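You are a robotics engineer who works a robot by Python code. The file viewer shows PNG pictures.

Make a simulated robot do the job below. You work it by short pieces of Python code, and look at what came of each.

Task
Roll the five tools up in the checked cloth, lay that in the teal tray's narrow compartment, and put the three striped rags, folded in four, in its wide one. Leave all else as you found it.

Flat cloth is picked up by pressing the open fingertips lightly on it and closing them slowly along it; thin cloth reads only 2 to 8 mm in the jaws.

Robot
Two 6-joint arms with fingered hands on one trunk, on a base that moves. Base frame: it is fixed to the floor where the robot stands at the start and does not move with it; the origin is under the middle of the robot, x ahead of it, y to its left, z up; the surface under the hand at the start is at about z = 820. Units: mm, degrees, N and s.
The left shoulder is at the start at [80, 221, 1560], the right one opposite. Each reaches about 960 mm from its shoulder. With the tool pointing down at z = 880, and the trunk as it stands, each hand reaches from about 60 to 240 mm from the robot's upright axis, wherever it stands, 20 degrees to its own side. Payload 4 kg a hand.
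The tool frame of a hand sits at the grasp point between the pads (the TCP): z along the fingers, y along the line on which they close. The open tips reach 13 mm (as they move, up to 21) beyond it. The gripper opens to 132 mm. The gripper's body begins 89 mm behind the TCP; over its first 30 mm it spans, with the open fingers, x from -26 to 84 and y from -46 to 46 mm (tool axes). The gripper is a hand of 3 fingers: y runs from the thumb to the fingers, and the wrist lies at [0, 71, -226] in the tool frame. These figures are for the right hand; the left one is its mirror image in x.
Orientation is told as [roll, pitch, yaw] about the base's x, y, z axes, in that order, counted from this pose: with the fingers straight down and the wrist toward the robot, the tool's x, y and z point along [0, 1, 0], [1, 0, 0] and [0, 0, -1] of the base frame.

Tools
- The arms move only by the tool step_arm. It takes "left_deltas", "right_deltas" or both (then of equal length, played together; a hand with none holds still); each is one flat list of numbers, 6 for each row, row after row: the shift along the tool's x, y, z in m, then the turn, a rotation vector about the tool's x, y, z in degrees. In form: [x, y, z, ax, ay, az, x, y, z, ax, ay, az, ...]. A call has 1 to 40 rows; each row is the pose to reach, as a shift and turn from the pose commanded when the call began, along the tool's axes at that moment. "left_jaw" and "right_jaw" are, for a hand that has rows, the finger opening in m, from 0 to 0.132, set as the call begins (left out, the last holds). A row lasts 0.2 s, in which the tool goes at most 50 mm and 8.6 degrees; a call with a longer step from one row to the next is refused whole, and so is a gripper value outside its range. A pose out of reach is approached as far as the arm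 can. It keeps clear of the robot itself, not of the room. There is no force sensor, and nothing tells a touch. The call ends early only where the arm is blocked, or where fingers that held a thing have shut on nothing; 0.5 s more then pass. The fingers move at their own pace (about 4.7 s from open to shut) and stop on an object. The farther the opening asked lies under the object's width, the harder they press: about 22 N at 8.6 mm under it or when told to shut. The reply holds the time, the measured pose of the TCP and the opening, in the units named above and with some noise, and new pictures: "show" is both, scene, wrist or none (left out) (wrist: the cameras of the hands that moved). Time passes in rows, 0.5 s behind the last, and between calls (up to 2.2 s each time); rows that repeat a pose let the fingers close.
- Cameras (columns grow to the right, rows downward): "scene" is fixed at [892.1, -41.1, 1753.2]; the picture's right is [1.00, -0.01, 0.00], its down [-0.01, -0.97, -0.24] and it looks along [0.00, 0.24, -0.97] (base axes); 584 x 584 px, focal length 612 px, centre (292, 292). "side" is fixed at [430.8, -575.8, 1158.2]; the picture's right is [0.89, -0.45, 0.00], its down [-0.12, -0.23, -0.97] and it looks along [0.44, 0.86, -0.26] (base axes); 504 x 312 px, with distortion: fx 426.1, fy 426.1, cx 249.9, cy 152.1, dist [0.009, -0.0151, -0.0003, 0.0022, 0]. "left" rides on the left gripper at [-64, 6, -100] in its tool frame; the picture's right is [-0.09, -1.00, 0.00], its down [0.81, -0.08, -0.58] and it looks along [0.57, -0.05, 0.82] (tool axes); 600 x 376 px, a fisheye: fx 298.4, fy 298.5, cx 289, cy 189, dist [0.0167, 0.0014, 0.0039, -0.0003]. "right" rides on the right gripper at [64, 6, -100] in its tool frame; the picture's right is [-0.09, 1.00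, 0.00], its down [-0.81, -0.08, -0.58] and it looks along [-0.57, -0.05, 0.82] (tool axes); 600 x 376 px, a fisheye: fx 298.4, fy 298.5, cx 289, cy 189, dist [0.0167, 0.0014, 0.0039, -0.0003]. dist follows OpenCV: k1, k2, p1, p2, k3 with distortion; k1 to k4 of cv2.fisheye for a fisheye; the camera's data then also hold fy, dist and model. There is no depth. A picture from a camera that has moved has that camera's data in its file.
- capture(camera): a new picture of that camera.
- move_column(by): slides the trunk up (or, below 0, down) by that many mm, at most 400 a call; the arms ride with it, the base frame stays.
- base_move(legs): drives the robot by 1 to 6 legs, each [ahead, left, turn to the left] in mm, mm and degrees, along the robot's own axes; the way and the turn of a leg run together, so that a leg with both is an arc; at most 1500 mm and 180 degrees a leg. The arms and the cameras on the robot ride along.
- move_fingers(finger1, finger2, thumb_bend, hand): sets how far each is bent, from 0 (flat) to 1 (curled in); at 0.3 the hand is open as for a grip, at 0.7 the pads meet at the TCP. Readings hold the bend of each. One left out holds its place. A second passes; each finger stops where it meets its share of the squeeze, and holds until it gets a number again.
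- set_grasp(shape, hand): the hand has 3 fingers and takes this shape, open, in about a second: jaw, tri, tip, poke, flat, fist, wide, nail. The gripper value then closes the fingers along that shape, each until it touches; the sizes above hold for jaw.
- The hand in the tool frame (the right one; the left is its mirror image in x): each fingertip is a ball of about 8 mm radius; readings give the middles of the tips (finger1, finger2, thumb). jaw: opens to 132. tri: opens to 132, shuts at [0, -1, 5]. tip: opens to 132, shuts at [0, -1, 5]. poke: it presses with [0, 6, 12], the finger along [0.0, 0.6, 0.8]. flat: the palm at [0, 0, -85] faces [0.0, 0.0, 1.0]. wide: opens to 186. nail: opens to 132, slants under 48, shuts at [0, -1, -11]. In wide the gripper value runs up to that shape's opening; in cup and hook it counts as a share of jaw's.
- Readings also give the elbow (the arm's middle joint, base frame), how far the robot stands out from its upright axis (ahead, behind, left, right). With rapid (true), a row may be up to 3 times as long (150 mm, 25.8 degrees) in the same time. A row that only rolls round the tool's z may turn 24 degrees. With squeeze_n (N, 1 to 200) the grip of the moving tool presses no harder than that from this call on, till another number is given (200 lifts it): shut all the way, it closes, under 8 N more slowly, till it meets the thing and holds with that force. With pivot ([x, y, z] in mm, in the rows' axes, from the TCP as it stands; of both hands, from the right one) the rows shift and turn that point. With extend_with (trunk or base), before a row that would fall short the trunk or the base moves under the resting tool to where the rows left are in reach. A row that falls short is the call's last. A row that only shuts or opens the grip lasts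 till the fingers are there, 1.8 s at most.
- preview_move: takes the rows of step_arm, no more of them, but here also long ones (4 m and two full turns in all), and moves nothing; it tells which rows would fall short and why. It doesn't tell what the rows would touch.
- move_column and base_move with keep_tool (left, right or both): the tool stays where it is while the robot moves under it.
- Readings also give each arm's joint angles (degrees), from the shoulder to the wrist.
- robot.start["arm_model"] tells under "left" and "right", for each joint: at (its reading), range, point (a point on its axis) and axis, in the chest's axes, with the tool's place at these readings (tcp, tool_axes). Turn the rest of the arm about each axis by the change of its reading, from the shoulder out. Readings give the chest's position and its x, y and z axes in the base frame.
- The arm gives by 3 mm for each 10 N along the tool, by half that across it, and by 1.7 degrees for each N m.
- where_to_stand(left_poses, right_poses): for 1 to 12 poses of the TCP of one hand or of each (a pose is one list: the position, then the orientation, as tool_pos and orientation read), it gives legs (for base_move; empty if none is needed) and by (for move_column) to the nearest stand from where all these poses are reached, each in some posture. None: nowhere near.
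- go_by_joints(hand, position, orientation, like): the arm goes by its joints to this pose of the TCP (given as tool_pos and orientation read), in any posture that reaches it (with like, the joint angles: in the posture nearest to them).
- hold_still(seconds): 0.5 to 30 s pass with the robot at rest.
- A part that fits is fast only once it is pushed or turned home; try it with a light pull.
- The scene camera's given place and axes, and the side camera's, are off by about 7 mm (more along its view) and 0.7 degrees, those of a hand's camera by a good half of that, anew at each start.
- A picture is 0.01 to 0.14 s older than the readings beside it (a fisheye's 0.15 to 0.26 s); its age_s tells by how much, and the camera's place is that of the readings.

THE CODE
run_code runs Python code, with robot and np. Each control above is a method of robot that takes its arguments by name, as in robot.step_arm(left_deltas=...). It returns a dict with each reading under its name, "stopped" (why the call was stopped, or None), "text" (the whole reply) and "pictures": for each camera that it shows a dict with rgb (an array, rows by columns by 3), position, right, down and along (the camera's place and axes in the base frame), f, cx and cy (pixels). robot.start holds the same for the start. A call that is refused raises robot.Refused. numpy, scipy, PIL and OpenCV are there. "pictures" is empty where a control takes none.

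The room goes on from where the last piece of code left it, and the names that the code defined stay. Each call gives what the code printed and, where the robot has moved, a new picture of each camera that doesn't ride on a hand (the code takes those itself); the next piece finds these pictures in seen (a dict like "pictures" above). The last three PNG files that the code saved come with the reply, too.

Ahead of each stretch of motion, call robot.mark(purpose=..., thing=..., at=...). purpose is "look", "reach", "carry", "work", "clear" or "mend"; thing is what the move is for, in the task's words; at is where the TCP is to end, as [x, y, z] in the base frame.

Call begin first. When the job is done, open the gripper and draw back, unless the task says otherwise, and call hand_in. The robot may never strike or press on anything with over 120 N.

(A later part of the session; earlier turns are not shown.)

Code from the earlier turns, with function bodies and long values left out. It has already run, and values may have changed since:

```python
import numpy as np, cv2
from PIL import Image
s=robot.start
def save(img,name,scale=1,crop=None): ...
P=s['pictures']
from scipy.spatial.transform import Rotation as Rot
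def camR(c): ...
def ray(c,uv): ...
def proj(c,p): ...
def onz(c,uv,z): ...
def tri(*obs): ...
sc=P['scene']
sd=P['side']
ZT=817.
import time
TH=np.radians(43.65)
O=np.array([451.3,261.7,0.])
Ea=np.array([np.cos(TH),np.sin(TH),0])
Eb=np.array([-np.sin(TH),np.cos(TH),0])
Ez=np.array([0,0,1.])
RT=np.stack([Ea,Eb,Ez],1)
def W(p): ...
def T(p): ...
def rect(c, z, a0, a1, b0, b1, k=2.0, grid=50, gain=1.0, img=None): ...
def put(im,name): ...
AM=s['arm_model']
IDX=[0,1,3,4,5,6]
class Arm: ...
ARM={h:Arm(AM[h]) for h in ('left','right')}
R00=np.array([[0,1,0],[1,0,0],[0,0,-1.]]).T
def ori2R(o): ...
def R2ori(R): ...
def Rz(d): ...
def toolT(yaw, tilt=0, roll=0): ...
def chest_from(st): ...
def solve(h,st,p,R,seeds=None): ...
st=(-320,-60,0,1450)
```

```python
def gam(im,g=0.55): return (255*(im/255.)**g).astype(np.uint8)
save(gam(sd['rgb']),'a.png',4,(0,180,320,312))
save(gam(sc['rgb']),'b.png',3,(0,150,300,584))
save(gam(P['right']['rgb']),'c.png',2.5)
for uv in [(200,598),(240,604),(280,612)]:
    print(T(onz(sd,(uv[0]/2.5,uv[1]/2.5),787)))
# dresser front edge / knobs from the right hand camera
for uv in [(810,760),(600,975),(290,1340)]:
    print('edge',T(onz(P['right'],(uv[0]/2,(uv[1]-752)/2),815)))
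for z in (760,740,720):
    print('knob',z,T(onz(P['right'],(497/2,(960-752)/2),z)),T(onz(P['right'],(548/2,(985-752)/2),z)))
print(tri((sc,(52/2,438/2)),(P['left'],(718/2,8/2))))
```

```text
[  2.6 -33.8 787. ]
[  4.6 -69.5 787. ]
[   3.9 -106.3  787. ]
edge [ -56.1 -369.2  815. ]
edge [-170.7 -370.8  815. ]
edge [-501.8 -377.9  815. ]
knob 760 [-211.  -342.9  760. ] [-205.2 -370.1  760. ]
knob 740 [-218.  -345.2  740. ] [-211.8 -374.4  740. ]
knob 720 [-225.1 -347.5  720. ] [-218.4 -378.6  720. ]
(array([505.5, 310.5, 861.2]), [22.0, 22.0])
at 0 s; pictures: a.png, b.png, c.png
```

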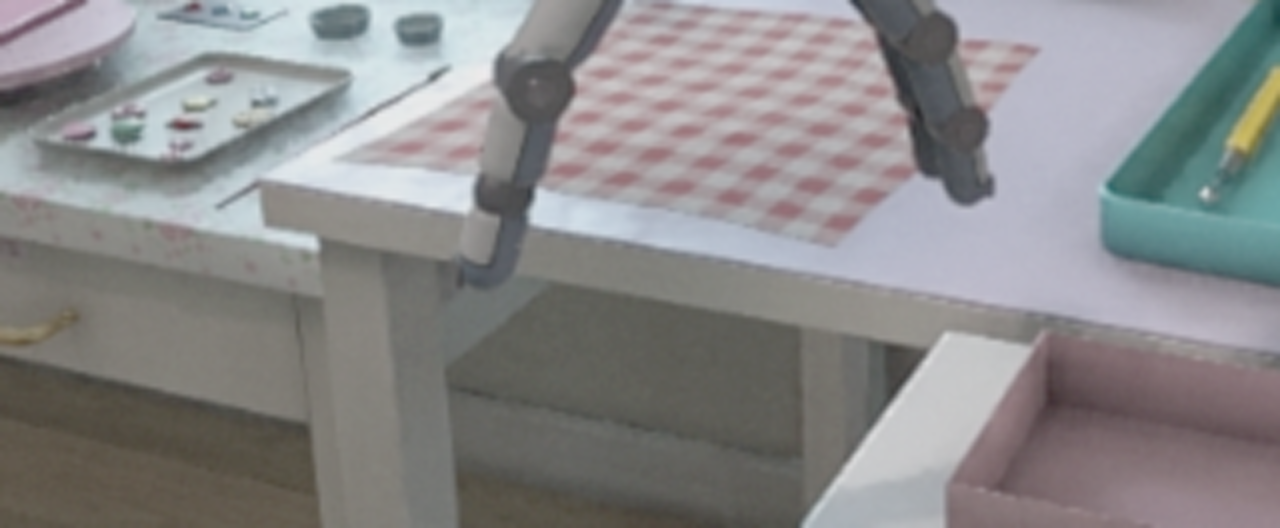

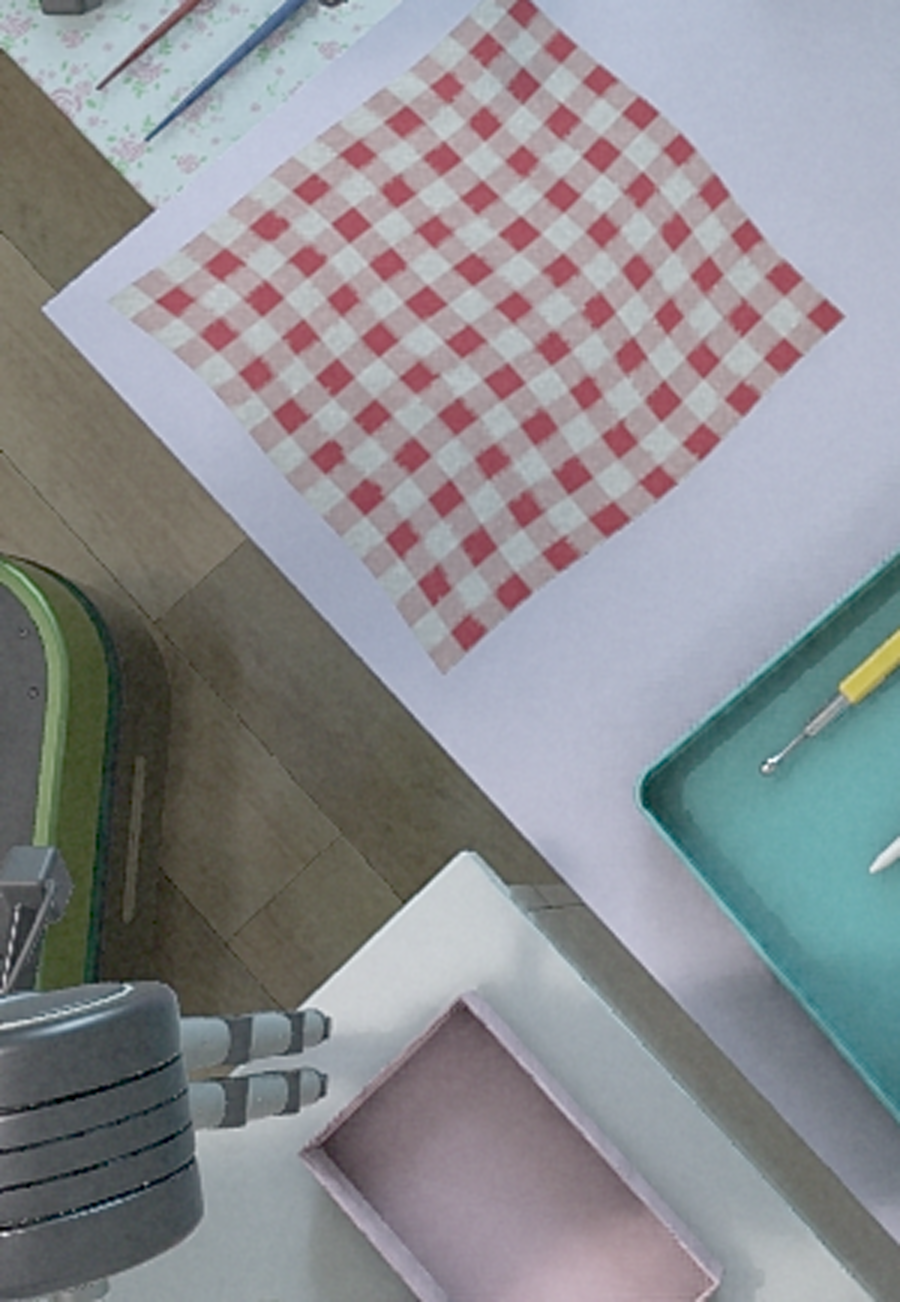

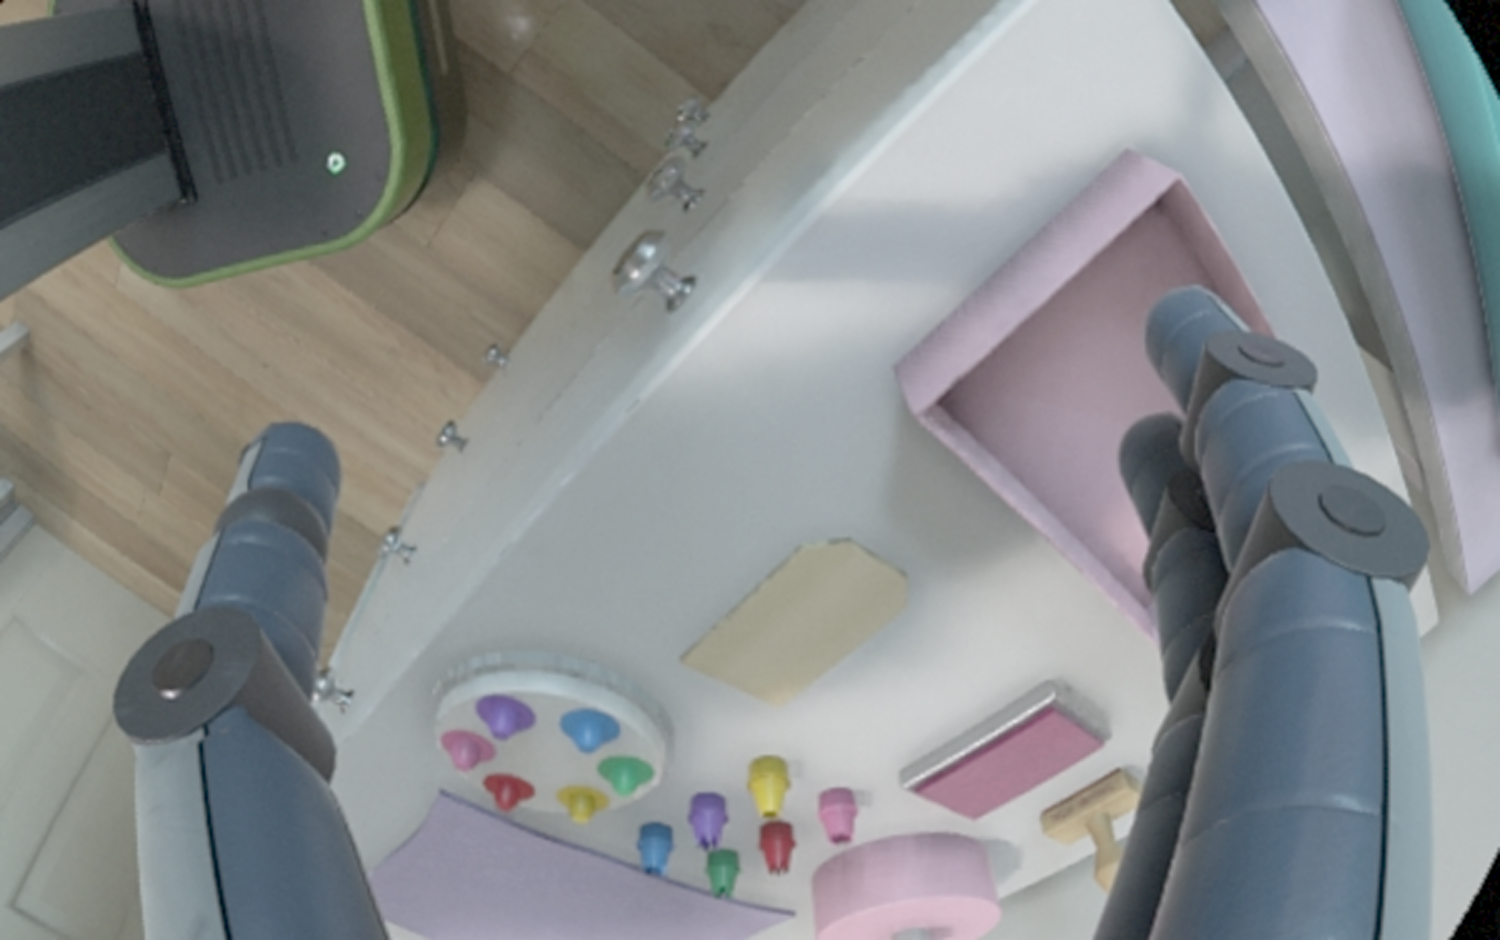

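```python
for z in (50,150,250,350):
    print(z,'scene top ring',onz(sc,(55/3,150+700/3),z),onz(sc,(0,150+560/3),z),'skirt',onz(sc,(168/3,150+720/3),z))
    print('   hand ring',[onz(P['right'],(u/2.5,v/2.5),z)[:2].round(0).tolist() for u,v in ((385,20),(402,170),(350,250),(180,288),(112,245))],'skirt',[onz(P['right'],(u/2.5,v/2.5),z)[:2].round(0).tolist() for u,v in ((452,20),(466,120),(440,165))])
def best(h,st,p,R):
    A=ARM[h]; c,Rc=chest_from(st); pc=Rc.T@(np.array(p,float)-c); Rl=Rc.T@R
    b=None
    for j7 in (-100,100):
        q,e=A.ik(pc,Rl,[0,20,70,30*np.sign(j7),-80,j7],40)
        if e<1:
            m=A.margin(q); el=A.fk(q,True)[2][2][2]+st[3]
            if b is None or m>b[0]: b=(round(m),round(el),round(q[2]),round(q[4]))
    return b
tests=[('right',(200,-600,833),-90,0),('right',(290,-485,833),-90,0),('right',(210,-672,845),-90,0),('right',(210,-672,845),-90,-20),('right',(70,-290,830),-90,0),('right',(70,-30,830),-90,0),('left',(260,-300,830),90,0),('left',(70,-300,830),90,0),('left',(70,-30,830),90,0),
('left',(500,-60,850),120,0),('left',(500,-270,850),120,0),('right',(500,-270,850),-120,0),('right',(480,-470,850),-120,0),('left',(200,-480,850),120,0)]
for st in [(-300,-30,0,z) for z in (1300,1350,1400,1450)]+[(-330,-10,-15,1350),(-330,-10,-15,1400)]:
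    print(st); print('   ',[best(h,st,p,toolT(y,t)) for h,p,y,t in tests])
```

```text
50 scene top ring [137.2 130.3  50. ] [ 73.2 261.8  50. ] skirt [242.9 110.6  50. ]
   hand ring [[148.0, 24.0], [126.0, -186.0], [11.0, -286.0], [-335.0, -281.0], [-455.0, -175.0]] skirt [[240.0, 1.0], [234.0, -136.0], [184.0, -190.0]]
150 scene top ring [181.6 120.2 150. ] [121.3 244.  150. ] skirt [281.  101.7 150. ]
   hand ring [[192.0, 17.0], [173.0, -171.0], [69.0, -261.0], [-242.0, -257.0], [-350.0, -162.0]] skirt [[275.0, -3.0], [269.0, -126.0], [224.0, -175.0]]
250 scene top ring [225.9 110.2 250. ] [169.4 226.2 250. ] skirt [319.1  92.8 250. ]
   hand ring [[236.0, 10.0], [219.0, -157.0], [127.0, -236.0], [-149.0, -233.0], [-244.0, -148.0]] skirt [[310.0, -8.0], [305.0, -117.0], [265.0, -160.0]]
350 scene top ring [270.2 100.1 350. ] [217.5 208.4 350. ] skirt [357.2  83.9 350. ]
   hand ring [[281.0, 3.0], [265.0, -142.0], [186.0, -212.0], [-55.0, -209.0], [-139.0, -135.0]] skirt [[345.0, -12.0], [340.0, -107.0], [305.0, -145.0]]
(-300, -30, 0, 1300)
    [None, None, None, None, None, (19, 923, 123, -96), (45, 1065, 49, -69), (25, 968, 89, -77), (19, 924, 123, -96), None, None, None, None, None]
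(-300, -30, 0, 1350)
    [None, (2, 1068, 59, -113), (2, 1148, 32, -113), (3, 1069, 63, -112), None, (26, 973, 117, -89), (36, 1123, 38, -61), (28, 1014, 82, -70), (26, 974, 117, -89), None, None, None, None, None]
(-300, -30, 0, 1400)
    [(2, 1124, 48, -113), (9, 1124, 48, -106), None, (12, 1120, 53, -103), (3, 1025, 112, -112), (33, 1024, 110, -82), None, (31, 1062, 75, -63), (33, 1024, 110, -82), None, None, None, None, None]
(-300, -30, 0, 1450)
    [(13, 1196, 31, -102), (20, 1197, 31, -95), None, (22, 1183, 40, -93), (9, 1075, 104, -106), (40, 1074, 102, -75), None, (36, 1115, 65, -55), (40, 1074, 102, -75), None, None, None, None, None]
(-330, -10, -15, 1350)
    [None, None, None, (19, 1184, 21, -92), None, (23, 980, 104, -92), (47, 1089, 50, -65), (26, 1005, 87, -71), (26, 975, 121, -89), None, None, None, None, None]
(-330, -10, -15, 1400)
    [None, None, None, None, (6, 1027, 99, -109), (30, 1029, 97, -85), (35, 1153, 37, -56), (29, 1053, 80, -63), (34, 1026, 113, -81), None, None, None, None, None]
at 0 s; pictures: none, as the robot has not moved
```

```python
def best2(h,st,p,R,sg):
    A=ARM[h]; c,Rc=chest_from(st); pc=Rc.T@(np.array(p,float)-c); Rl=Rc.T@R
    q,e=A.ik(pc,Rl,[0,20,70,30*sg,-80,100*sg],40)
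    if e>1: return '--'
    return '%d/%d'%(q[2],q[4])
tests=[('right',(222,-599,833),-90,0),('right',(268,-487,833),-93,0),('right',(222,-562,833),-84,0),('right',(210,-672,840),-93,0),('right',(210,-672,840),-93,-12),('right',(165,-190,833),-90,0),
('right',(90,-290,830),-90,0),('right',(90,-190,860),-90,-40),('right',(90,-35,830),-90,0),('right',(90,-240,830),-90,40),
('left',(240,-290,830),90,0),('left',(240,-190,860),90,40),('left',(240,-35,830),90,0),('left',(240,-240,830),90,-40)]
for hd in (-10,0,10):
  for z in (1370,1410,1450):
    st=(-295,-45,hd,z)
    print(st,[best2(h,st,p,toolT(y,t),1 if h=='right' else -1) if h=='right' else best2(h,st,p,toolT(y,t),1) for h,p,y,t in tests])
```

```text
(-295, -45, -10, 1370) ['44/-111', '56/-107', '--', '--', '45/-105', '99/-100', '109/-111', '107/-109', '105/-86', '89/-114', '65/-68', '83/-71', '95/-90', '19/-73']
(-295, -45, -10, 1410) ['31/-102', '47/-101', '42/-108', '--', '33/-97', '93/-95', '104/-106', '102/-103', '99/-81', '81/-113', '57/-62', '75/-69', '89/-85', '--']
(-295, -45, -10, 1450) ['--', '33/-93', '23/-97', '--', '--', '86/-90', '97/-101', '95/-96', '92/-75', '72/-111', '46/-55', '66/-68', '82/-80', '--']
(-295, -45, 0, 1370) ['--', '66/-112', '--', '36/-111', '55/-111', '106/-102', '115/-113', '114/-110', '111/-86', '--', '51/-64', '74/-70', '87/-88', '--']
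(-295, -45, 0, 1410) ['45/-109', '58/-106', '53/-114', '--', '46/-103', '100/-97', '109/-108', '108/-103', '105/-80', '--', '40/-57', '65/-69', '81/-83', '--']
(-295, -45, 0, 1450) ['29/-100', '48/-100', '42/-106', '--', '32/-94', '93/-92', '102/-103', '102/-97', '99/-75', '--', '16/-45', '55/-68', '73/-78', '--']
(-295, -45, 10, 1370) ['--', '--', '--', '--', '59/-114', '112/-104', '--', '120/-110', '117/-85', '--', '29/-56', '63/-70', '77/-86', '--']
(-295, -45, 10, 1410) ['51/-114', '65/-111', '--', '27/-106', '51/-107', '106/-99', '113/-111', '114/-103', '111/-80', '--', '--', '53/-68', '71/-81', '--']
(-295, -45, 10, 1450) ['39/-106', '56/-104', '49/-111', '--', '40/-99', '99/-94', '106/-106', '108/-96', '104/-74', '--', '--', '39/-68', '63/-75', '--']
at 0 s; pictures: none, as the robot has not moved
```

```python
L=P['left']
print('cup',[ (T(p),e) for p,e in [tri((sc,(195/2,63/2)),(sd,(212/2.5,458/2.5)),(L,(566/2,560/2)))]])
print('cup2',[ (T(p),e) for p,e in [tri((sc,(245/2,102/2)),(sd,(261/2.5,463/2.5)),(L,(503/2,518/2)))]])
for nm,uv in {'turntable':(60,490),'drawers base':(100,418),'drawers base2':(0,405),'brown box':(200,400),'brown box2':(325,415),'glass':(75,440)}.items():
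    print(nm,T(onz(sd,(uv[0]/2.5,uv[1]/2.5),755)))
print('bottle',T(onz(sc,(390/2,105/2),755)))
```

```text
cup [(array([376.4, 274. , 740.9]), [5.2, 2.7, 7.8])]
cup2 [(array([381.6, 206.7, 741.3]), [6.7, 2.7, 9.2])]
turntable [209.8 332.  755. ]
drawers base [430.9 498.8 755. ]
drawers base2 [432.7 675.2 755. ]
brown box [544.5 435.5 755. ]
brown box2 [541.1 229.8 755. ]
glass [348.2 455.1 755. ]
bottle [475.2 107.9 755. ]
at 0 s; pictures: none, as the robot has not moved
```

```python
LOG=[]
last=s
def upd(r):
    global last
    last=r; LOG.append({k:v for k,v in r.items() if k not in('pictures',)})
    return r
def meas(h,r=None):
    r=r or last
    return T(r[h+'_tool_pos']), RT.T@ori2R(r[h+'_orientation'])
def stand(r=None):
    r=r or last
    x,y,hd=r['robot x, y, heading']; p=T([x,y,0]); return (p[0],p[1],hd-43.65,r['chest position'][2])
def leg_to(a,b,hd,frac=1.):
    st=stand(); d=np.array([a-st[0],b-st[1],0])*frac; th=hd-st[2]
    d=Rz(-st[2]-th/2)@d
    t=np.radians(th)/2; k=t/np.sin(t) if abs(t)>1e-6 else 1
    return [float(d[0]*k),float(d[1]*k),float(th)]
lg=leg_to(-298,-25,-5,0.7); print(lg)
robot.mark(purpose='reach',thing='the five tools',at=W([267,-167,935]).tolist())
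r=upd(robot.base_move(legs=[lg])); print(r['text']); print(stand())
```

```text
[179.03341787639056, -34.36323440577627, 38.55]
time: 2.4
left_tool_pos: [370.6, 680.4, 935.4]
left_orientation: [0.0, 0.0, 38.7]
left_width: 132.0
left_shape: jaw
left_bend: [0.3, 0.3, 0.3]
left_fingertips: [[-12.5, 73.4, 4.9], [11.4, 73.9, 5.1], [-0.2, -75.2, 3.9]]
left_joint angles: [17.4, 34.4, 0.0, 43.3, -12.3, -115.8, -19.0]
left_elbow: [242.0, 452.0, 1272.0]
right_tool_pos: [698.6, 303.3, 935.6]
right_orientation: [-0.1, 0.1, 38.7]
right_width: 132.0
right_shape: jaw
right_bend: [0.3, 0.3, 0.3]
right_fingertips: [[11.6, 74.0, 5.0], [-11.7, 74.0, 4.8], [-0.5, -75.0, 3.7]]
right_joint angles: [-11.3, 36.2, 0.0, 40.2, 8.0, -115.6, 12.2]
right_elbow: [544.0, 98.0, 1280.0]
trunk travel left (down, up): [-813.0, 27.0]
robot x, y, heading: [180.4, 25.9, 38.6]
stands out: [710.0, 290.0, 440.0, 300.0]
chest position: [184.0, 30.4, 1560.2]
chest axes: [[0.7808, 0.6248, -0.0021], [-0.6248, 0.7808, -0.0004], [0.0014, 0.0017, 1.0]]
(np.float64(-358.7762956294312), np.float64(16.37130704687268), -5.049999999999997, 1560.2)
at 2 s; pictures: scene, side
```

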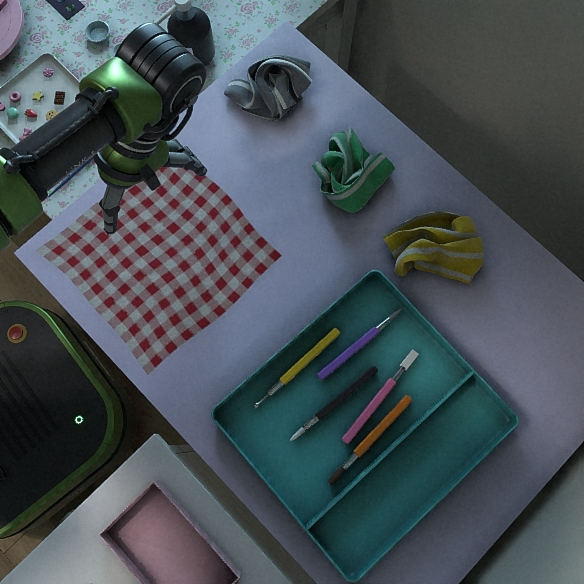

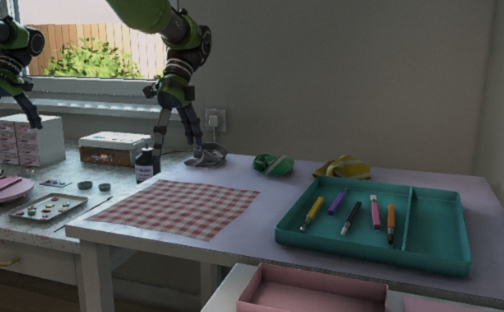

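```python
def cap(c):
    r=robot.capture(camera=c); return r['pictures'][c]
CAL=[]
def snap(cams=('scene','side','left','right')):
    d={c:cap(c) for c in cams}; d['state']=LOG[-1]; CAL.append(d); return d
d=snap()
save(gam(d['scene']['rgb'],.5),'a.png',3,(0,270,260,584))
save(np.vstack([gam(d['right']['rgb'],.8),gam(d['left']['rgb'],.8)]),'b.png',2)
save(gam(d['scene']['rgb'],.7),'c.png',5,(60,110,240,260))
st=stand()
for z in (100,160,220):
    print(z,[ (Rz(-st[2])@(T(onz(d['scene'],uv,z))-np.array([st[0],st[1],0])))[:2].round(0).tolist() for uv in ((100,350),(135,410),(128,455),(70,510),(20,548))])
```

```text
100 [[267.0, 26.0], [247.0, -165.0], [165.0, -247.0], [-30.0, -264.0], [-178.0, -259.0]]
160 [[276.0, 7.0], [256.0, -177.0], [177.0, -256.0], [-10.0, -272.0], [-153.0, -268.0]]
220 [[285.0, -12.0], [266.0, -189.0], [190.0, -265.0], [10.0, -281.0], [-128.0, -276.0]]
at 2 s; pictures: a.png, b.png, c.png
```

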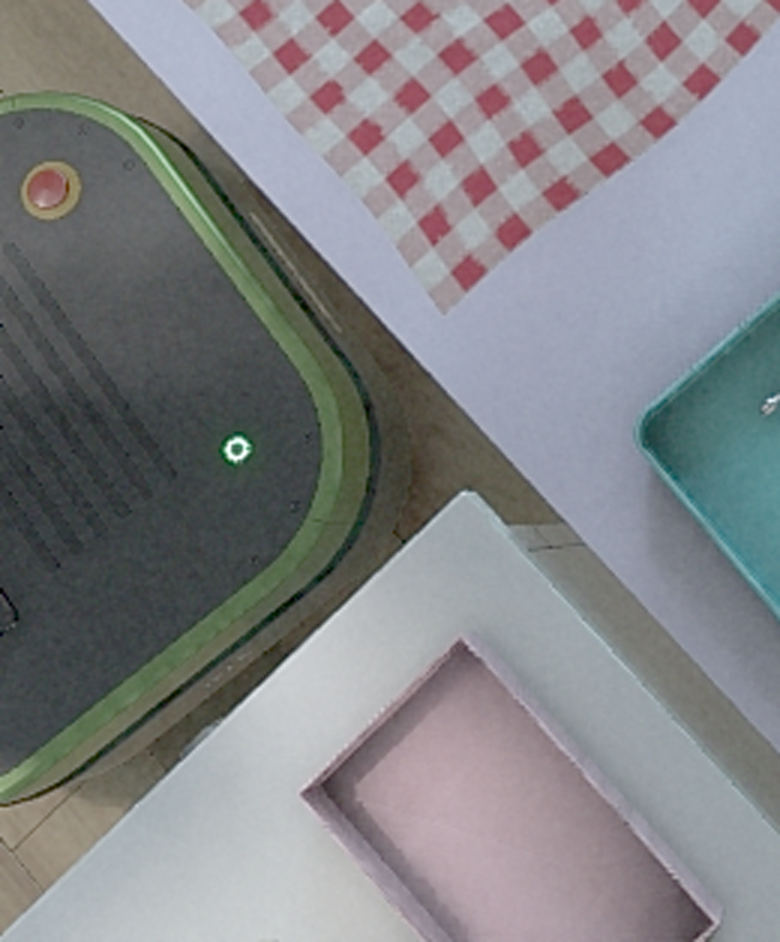

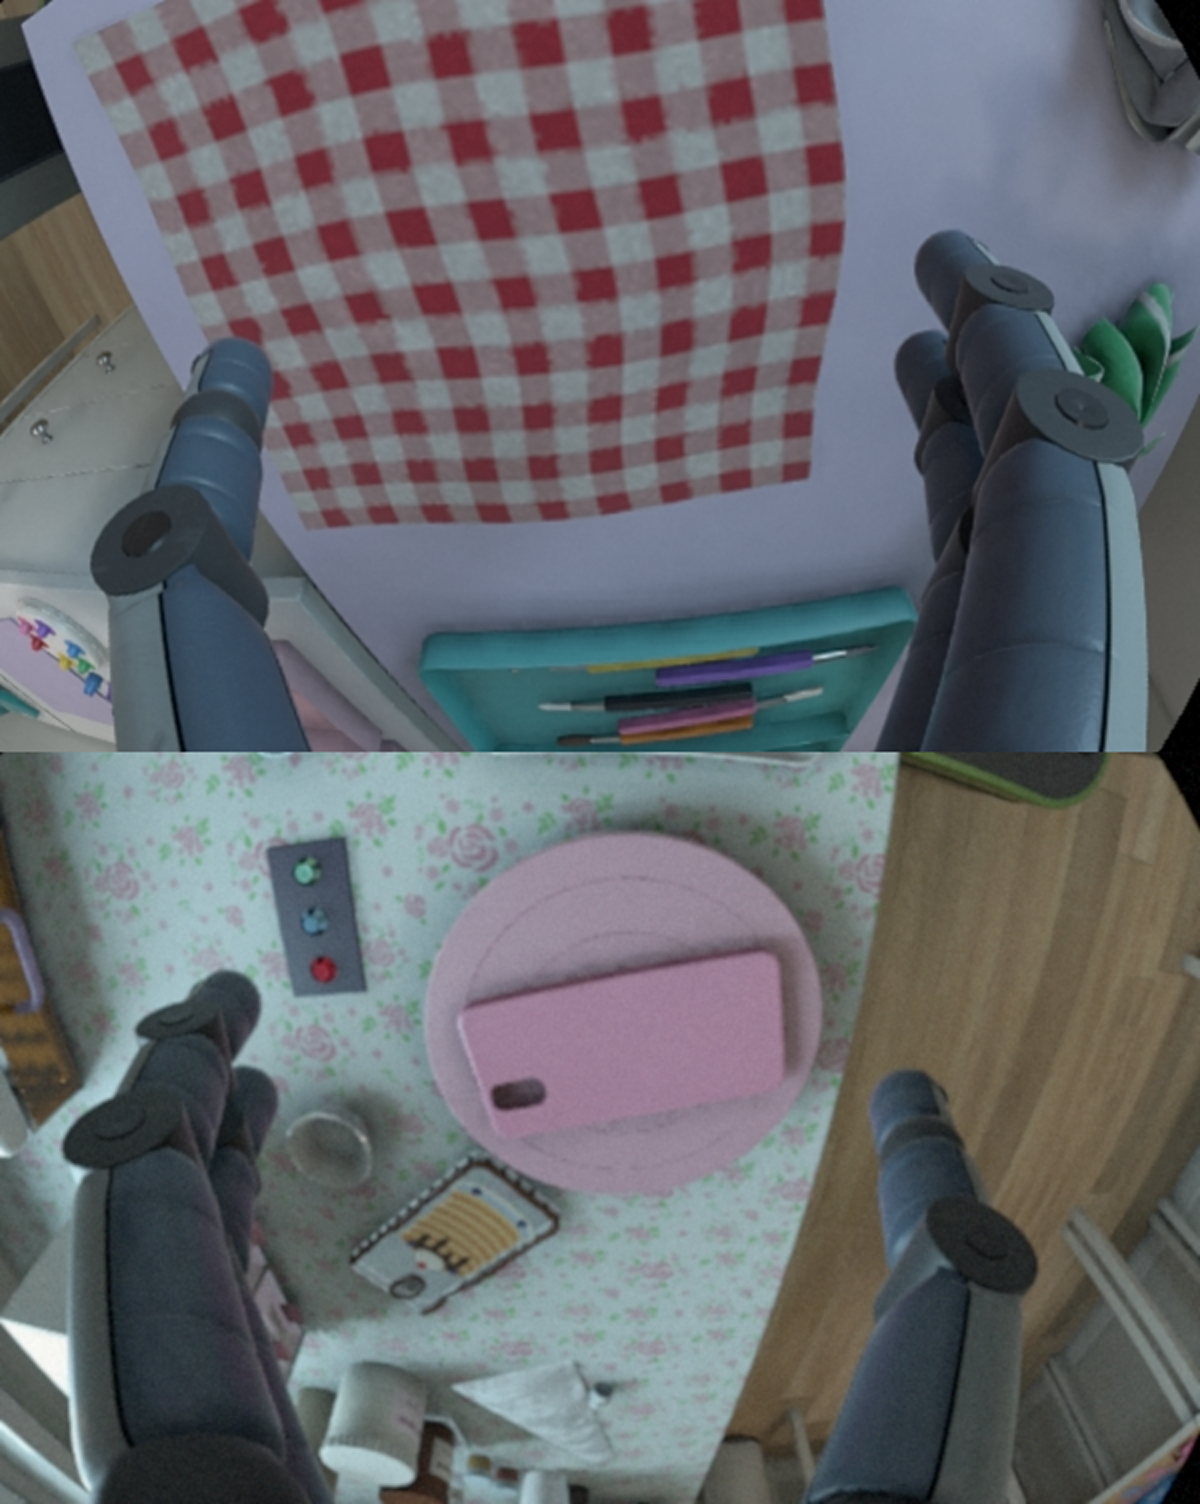

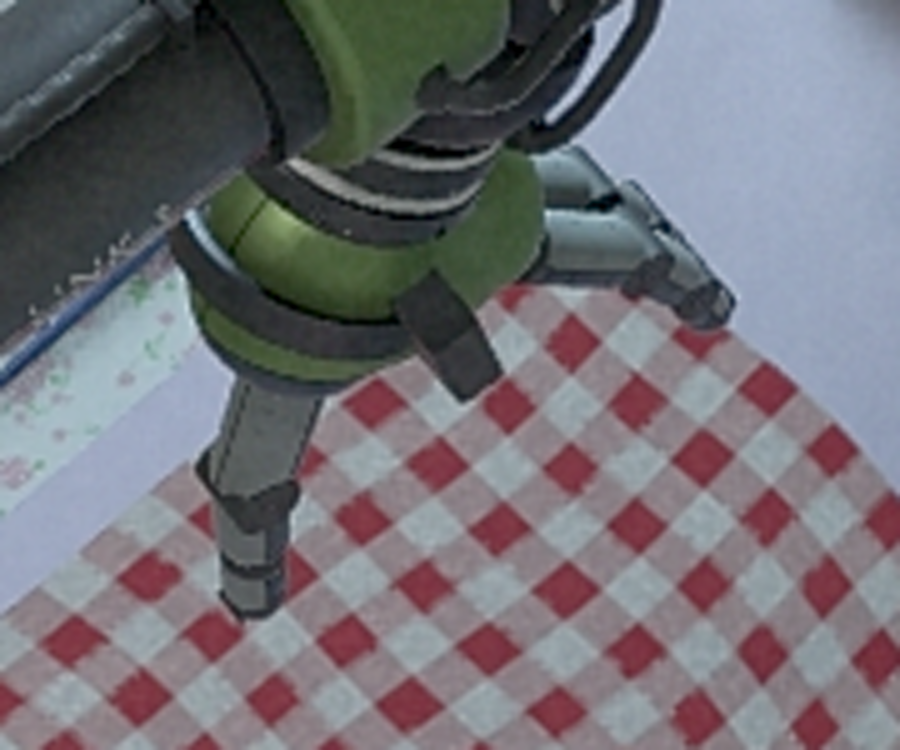

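```python
lg=leg_to(-295,-32,stand()[2]); print(lg)
robot.mark(purpose='reach',thing='the five tools',at=W([270,-187,935]).tolist())
r=upd(robot.base_move(legs=[lg])); print(r['text']); print(stand())
d=snap()
save(gam(d['right']['rgb'],.8),'b.png',2)
```

```text
[67.78661958045465, -42.56963043638224, 0.0]
time: 4.4
left_tool_pos: [448.5, 689.4, 935.2]
left_orientation: [-0.1, 0.0, 38.7]
left_width: 132.0
left_shape: jaw
left_bend: [0.3, 0.3, 0.3]
left_fingertips: [[-12.5, 73.4, 4.9], [11.4, 73.9, 5.1], [-0.2, -75.2, 3.9]]
left_joint angles: [17.4, 34.2, 0.0, 43.7, -12.3, -115.9, -19.0]
left_elbow: [320.0, 460.0, 1272.0]
right_tool_pos: [776.8, 312.7, 936.1]
right_orientation: [-0.1, 0.0, 38.7]
right_width: 132.0
right_shape: jaw
right_bend: [0.3, 0.3, 0.3]
right_fingertips: [[11.6, 74.0, 5.0], [-11.7, 74.0, 4.8], [-0.5, -75.0, 3.7]]
right_joint angles: [-11.3, 36.0, 0.0, 40.7, 8.0, -115.8, 12.3]
right_elbow: [622.0, 106.0, 1279.0]
trunk travel left (down, up): [-813.0, 27.0]
robot x, y, heading: [260.5, 34.1, 38.5]
stands out: [710.0, 290.0, 440.0, 300.0]
chest position: [262.0, 39.9, 1560.1]
chest axes: [[0.7806, 0.625, -0.0021], [-0.625, 0.7806, -0.0012], [0.0008, 0.0022, 1.0]]
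(np.float64(-295.15829614651403), np.float64(-32.98454510656044), -5.149999999999999, 1560.1)
at 4 s; pictures: scene, side, b.png
```

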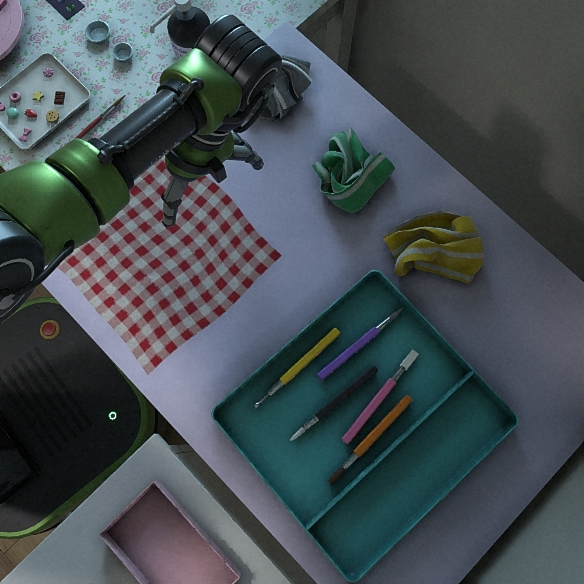

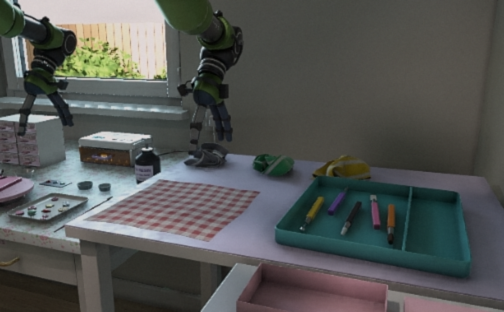

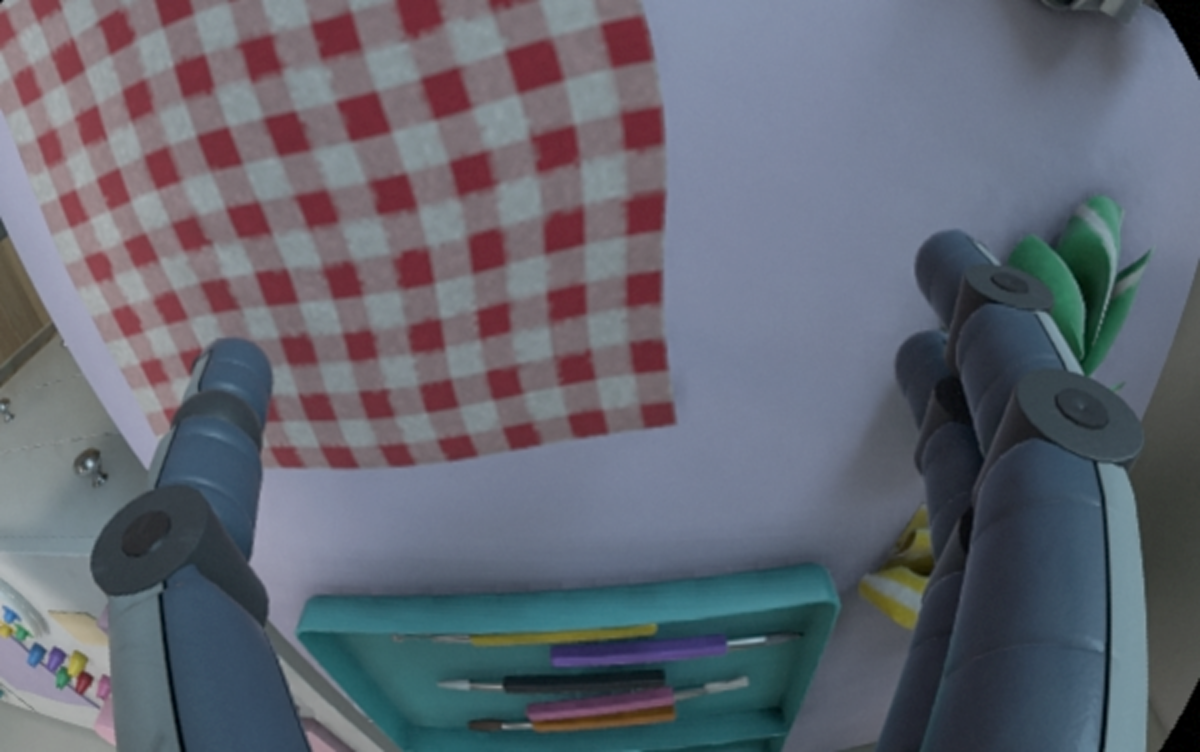

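```python
from scipy.spatial.transform import Slerp
CMD={h:meas(h) for h in ('left','right')}
def chestT(r=None):
    r=r or last
    Rc=np.array(r['chest axes']).T; u,_,vt=np.linalg.svd(Rc); Rc=u@vt
    return T(r['chest position']),RT.T@Rc
def qnow(h): return np.array(last[h+'_joint angles'])[IDX]
def ikT(h,p,R,q=None,dz=0):
    c,Rc=chestT(); c=c+[0,0,dz]
    return ARM[h].ik(Rc.T@(np.array(p,float)-c),Rc.T@R,qnow(h) if q is None else q)
def fkT(h,q,dz=0,full=False):
    c,Rc=chestT(); c=c+[0,0,dz]; p,R,pts,ax=ARM[h].fk(q,True)
    if full: return c+Rc@p,Rc@R,c+pts@Rc.T
    return c+Rc@p,Rc@R
def ang(R1,R2): return np.degrees(Rot.from_matrix(R1.T@R2).magnitude())
def dense(way,blend=25,n=60):
    # polyline through (p,R) waypoints with rounded corners -> dense list
    def lerp(A,B,t):
        rv=Rot.from_matrix(A[1].T@B[1]).as_rotvec()
        return (A[0]+(B[0]-A[0])*t, A[1]@Rot.from_rotvec(rv*t).as_matrix())
    way=[(np.array(w[0],float),w[1]) for w in way]
    out=[way[0]]; cur=way[0]
    for i in range(1,len(way)):
        if i<len(way)-1 and blend>0:
            l1=max(np.linalg.norm(way[i][0]-way[i-1][0]),1e-6); l2=max(np.linalg.norm(way[i+1][0]-way[i][0]),1e-6)
            A=lerp(way[i],way[i-1],min(.5,blend/l1)); B=lerp(way[i],way[i+1],min(.5,blend/l2))
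            out+=[lerp(cur,A,t) for t in np.linspace(0,1,n)[1:]]
            out+=[lerp(lerp(A,way[i],t),lerp(way[i],B,t),t) for t in np.linspace(0,1,n//3)[1:]]
            cur=B
        else:
            out+=[lerp(cur,way[i],t) for t in np.linspace(0,1,n)[1:]]; cur=way[i]
    return out
def sample(D,v=40,w=7.5,v0=15,v1=8,acc=12,N=None):
    ds=np.array([max(np.linalg.norm(b[0]-a[0]),ang(a[1],b[1])*v/w,1e-6) for a,b in zip(D[:-1],D[1:])])
    S=np.r_[0,np.cumsum(ds)]; Ltot=S[-1]
    ss=np.linspace(0,Ltot,2000)
    vv=np.minimum(v,np.minimum(np.sqrt((v0*.6)**2+2*acc*ss),np.sqrt((v1*.6)**2+2*acc*(Ltot-ss))))
    tt=np.r_[0,np.cumsum(np.diff(ss)/vv[1:])]
    n=N or max(1,int(np.ceil(tt[-1])))
    sk=np.interp(np.linspace(0,tt[-1],n+1)[1:],tt,ss)
    out=[]
    for x in sk:
        i=min(np.searchsorted(S,x,side='right')-1,len(ds)-1); t=min(1,(x-S[i])/ds[i])
        A,B=D[i],D[i+1]; rv=Rot.from_matrix(A[1].T@B[1]).as_rotvec()
        out.append((A[0]+(B[0]-A[0])*t,A[1]@Rot.from_rotvec(rv*t).as_matrix()))
    return out
def path(h,way,blend=25,**k): return sample(dense([CMD[h]]+list(way),blend),**k)
def paths(wl,wr,blend=25,**k):
    Dl=dense([CMD['left']]+list(wl),blend); Dr=dense([CMD['right']]+list(wr),blend)
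    n=max(len(sample(Dl,**k)),len(sample(Dr,**k)))
    return sample(Dl,N=n,**k),sample(Dr,N=n,**k)
def jdense(h,p,R,seed=None,n=60):
    q0=qnow(h); q1,e=ikT(h,p,R,seed); assert e<1,(q1,e)
    D=[fkT(h,q0+(q1-q0)*t) for t in np.linspace(0,1,n)]
    dp=CMD[h][0]-D[0][0]; rv=Rot.from_matrix(CMD[h][1]@D[0][1].T).as_rotvec()
    return [(a+dp*(1-t),Rot.from_rotvec(rv*(1-t)).as_matrix()@b) for (a,b),t in zip(D,np.linspace(0,1,n))]
def rows(h,poses):
    p0,R0=CMD[h]; o=[]
    for p,R in poses:
        o+=list(R0.T@(np.array(p)-p0)/1000)+list(Rot.from_matrix(R0.T@R).as_rotvec(degrees=True))
    return [float(x) for x in o]
def check(h,poses,dz=0,verbose=True):
    q=qnow(h); m=99; em=0; qs=[]
    for p,R in poses:
        q,e=ikT(h,p,R,q,dz); m=min(m,ARM[h].margin(q)); em=max(em,e); qs.append(q)
    qs=np.array(qs)
    if verbose: print(h,'rows',len(poses),'min margin %.0f err %.1f'%(m,em),'q end',q.round(0),'elbow min %.0f j6 %.0f..%.0f'%(qs[:,2].min(),qs[:,4].min(),qs[:,4].max()))
    return m,em
def status(hs=('left','right')):
    for h in hs:
        p,R=meas(h); print(h,'pos',p,'err',p-CMD[h][0],'ang err %.1f'%ang(R,CMD[h][1]),'w',last[h+'_width'],'tips',last[h+'_fingertips'],'q',qnow(h).round(0))
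    print('t',last['time'],'stopped',last['stopped'],'chest z',last['chest position'][2])
def run(left=None,right=None,lj=None,rj=None,quiet=False,**k):
    a={}
    if left is not None and right is not None:
        n=max(len(left),len(right)); left=list(left)+[left[-1]]*(n-len(left)); right=list(right)+[right[-1]]*(n-len(right))
    if left is not None: a['left_deltas']=rows('left',left)
    if right is not None: a['right_deltas']=rows('right',right)
    if lj is not None: a['left_jaw']=lj/1000
    if rj is not None: a['right_jaw']=rj/1000
    t0=time.time()
    r=upd(robot.step_arm(**a,**k))
    hs=[]
    for h,ps in (('left',left),('right',right)):
        if ps is not None:
            CMD[h]=(np.array(ps[-1][0],float),ps[-1][1]); hs.append(h)
    if not quiet: status(hs); print('wall %.0f'%(time.time()-t0))
    if r['stopped']: print('STOPPED',r['text'])
    return r
def mark(purpose,thing,p): robot.mark(purpose=purpose,thing=thing,at=[round(float(x),1) for x in W(p)])
def column(by,**k):
    r=upd(robot.move_column(by=by,**k)); return r
# plan
Dr=jdense('right',[278,-490,905+150],toolT(-95),[20,30,60,40,-100,70])
Dl=jdense('left',[200,70,940+150],toolT(90),[-10,30,60,40,-80,100])
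n=max(len(sample(Dr)),len(sample(Dl))); pr=sample(Dr,N=n); pl=sample(Dl,N=n)
for a,b in zip(pl,pr): print(a[0],a[1][:,2].round(2),b[0],b[1][:,2].round(2))
check('right',pr); check('left',pl)
print(robot.preview_move(left_deltas=rows('left',pl),right_deltas=rows('right',pr))['text'])
for h in ('right','left'):
    p,R=meas(h); print(h,2*proj(d[h],W([p+R@np.array(t) for t in last[h+'_fingertips']])))
```

```text
[298.  308.2 936.1] [ 0.  0. -1.] [ 274.3 -194.7  938.3] [ 0. -0. -1.]
[305.8 302.3 938.3] [ 0.1  0.  -1. ] [ 280.  -206.6  942.2] [ 0. -0. -1.]
[315.3 293.5 942.6] [ 0.1  0.1 -1. ] [ 287.3 -224.1  948. ] [ 0. -0. -1.]
[323.2 283.1 948.7] [ 0.2  0.1 -1. ] [ 294.4 -244.8  954.9] [ 0. -0. -1.]
[328.5 271.8 956.1] [ 0.2  0.2 -1. ] [ 300.2 -266.   962.2] [ 0.1 -0.  -1. ]
[331.1 259.4 964.6] [ 0.2  0.2 -0.9] [ 304.5 -287.6  969.7] [ 0.1 -0.1 -1. ]
[330.8 245.7 974. ] [ 0.2  0.2 -0.9] [ 307.5 -309.5  977.5] [ 0.1 -0.1 -1. ]
[327.5 230.6 984.2] [ 0.2  0.2 -0.9] [ 309.  -331.5  985.6] [ 0.1 -0.1 -1. ]
[321.1 214.  995.1] [ 0.2  0.2 -0.9] [ 309.2 -353.5  994. ] [ 0.1 -0.1 -1. ]
[ 311.5  195.8 1006.6] [ 0.2  0.2 -0.9] [ 307.9 -375.5 1002.6] [ 0.  -0.1 -1. ]
[ 298.8  176.  1018.9] [ 0.2  0.2 -0.9] [ 305.3 -397.3 1011.5] [ 0.  -0.1 -1. ]
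[ 282.9  154.7 1032. ] [ 0.2  0.2 -1. ] [ 301.3 -418.9 1020.7] [ 0.  -0.1 -1. ]
[ 263.8  132.  1046.3] [ 0.1  0.2 -1. ] [ 296.1 -440.1 1030.2] [ 0. -0. -1.]
[ 241.5  108.3 1062. ] [ 0.1  0.1 -1. ] [ 289.8 -460.2 1039.8] [ 0. -0. -1.]
[ 220.7   88.3 1076.1] [ 0.   0.1 -1. ] [ 284.2 -475.4 1047.3] [ 0. -0. -1.]
[ 206.7   75.7 1085.5] [ 0.  0. -1.] [ 280.1 -485.3 1052.5] [ 0. -0. -1.]
[ 200.   70. 1090.] [ 0. -0. -1.] [ 278. -490. 1055.] [ 0. -0. -1.]
right rows 17 min margin 1 err 0.0 q end [  26.   35.   62.   39. -112.   74.] elbow min 38 j6 -114..-112
left rows 17 min margin 1 err 0.0 q end [  -1.    6.  111.   42. -107.  113.] elbow min 42 j6 -114..-107
every row is in reach
left fingertips at the last pose, as now bent (base frame): [[506.0, 511.0, 1085.0], [489.0, 494.0, 1085.0], [600.0, 395.0, 1086.0]]
right fingertips at the last pose, as now bent (base frame): [[1047.0, 47.0, 1050.0], [1028.0, 32.0, 1050.0], [944.0, 156.0, 1051.0]]
right [[922.1 274.7]
 [902.7 365.8]
 [258.  378.4]]
left [[235.7 273.9]
 [254.6 366.5]
 [899.8 377.2]]
at 4 s; pictures: scene, side
```

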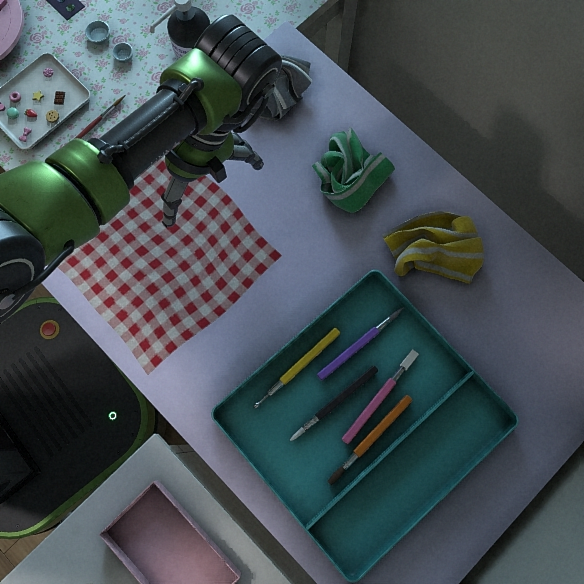

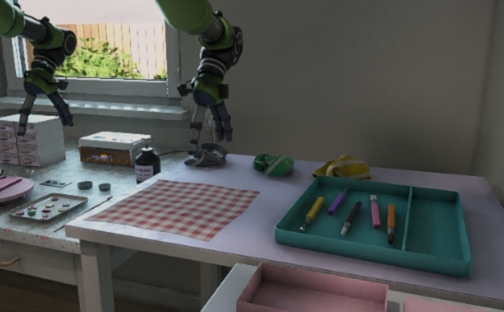

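```python
mark('reach','purple tool',[278,-490,905])
run(pl,pr,lj=28,rj=28)
d1=snap()
column(-150)
for h in CMD: CMD[h]=(CMD[h][0]+[0,0,-150],CMD[h][1])
status()
d=snap()
save(np.vstack([gam(d['right']['rgb'],.8),gam(d['left']['rgb'],.8)]),'b.png',2)
save(gam(d1['right']['rgb'],.8),'a.png',2)
for h in ('right','left'):
    p,R=meas(h); print(h,2*proj(d[h],W([p+R@np.array(t) for t in last[h+'_fingertips']])))
```

```text
left pos [ 199.6   68.7 1090.5] err [-0.4 -1.3  0.5] ang err 0.2 w 27.6 tips [[-11.3, 21.1, 4.6], [12.5, 20.6, 5.3], [-0.8, -22.1, 4.5]] q [  -1.    6.  112.   42. -107.  113.]
right pos [ 277.2 -491.8 1055. ] err [-0.8 -1.8 -0. ] ang err 0.2 w 27.9 tips [[12.0, 21.5, 5.1], [-12.3, 21.9, 5.2], [0.6, -23.1, 3.6]] q [  26.   34.   64.   39. -113.   75.]
t 9.0 stopped None chest z 1560.1
wall 3
left pos [200.   68.8 940.8] err [-0.  -1.2  0.8] ang err 0.2 w 27.6 tips [[-11.3, 21.1, 4.6], [12.5, 20.6, 5.3], [-0.8, -22.1, 4.5]] q [  -1.    6.  113.   42. -108.  113.]
right pos [ 277.5 -491.5  905.7] err [-0.5 -1.5  0.7] ang err 0.2 w 27.9 tips [[12.0, 21.5, 5.1], [-12.3, 21.9, 5.2], [0.6, -23.1, 3.6]] q [  26.   34.   64.   39. -113.   75.]
t 11.3 stopped None chest z 1409.6
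right [[685.1 281.7]
 [686.5 382.4]
 [469.1 352.9]]
left [[470.6 286.7]
 [474.  384. ]
 [680.5 349.5]]
at 11 s; pictures: scene, side, b.png, a.png
```

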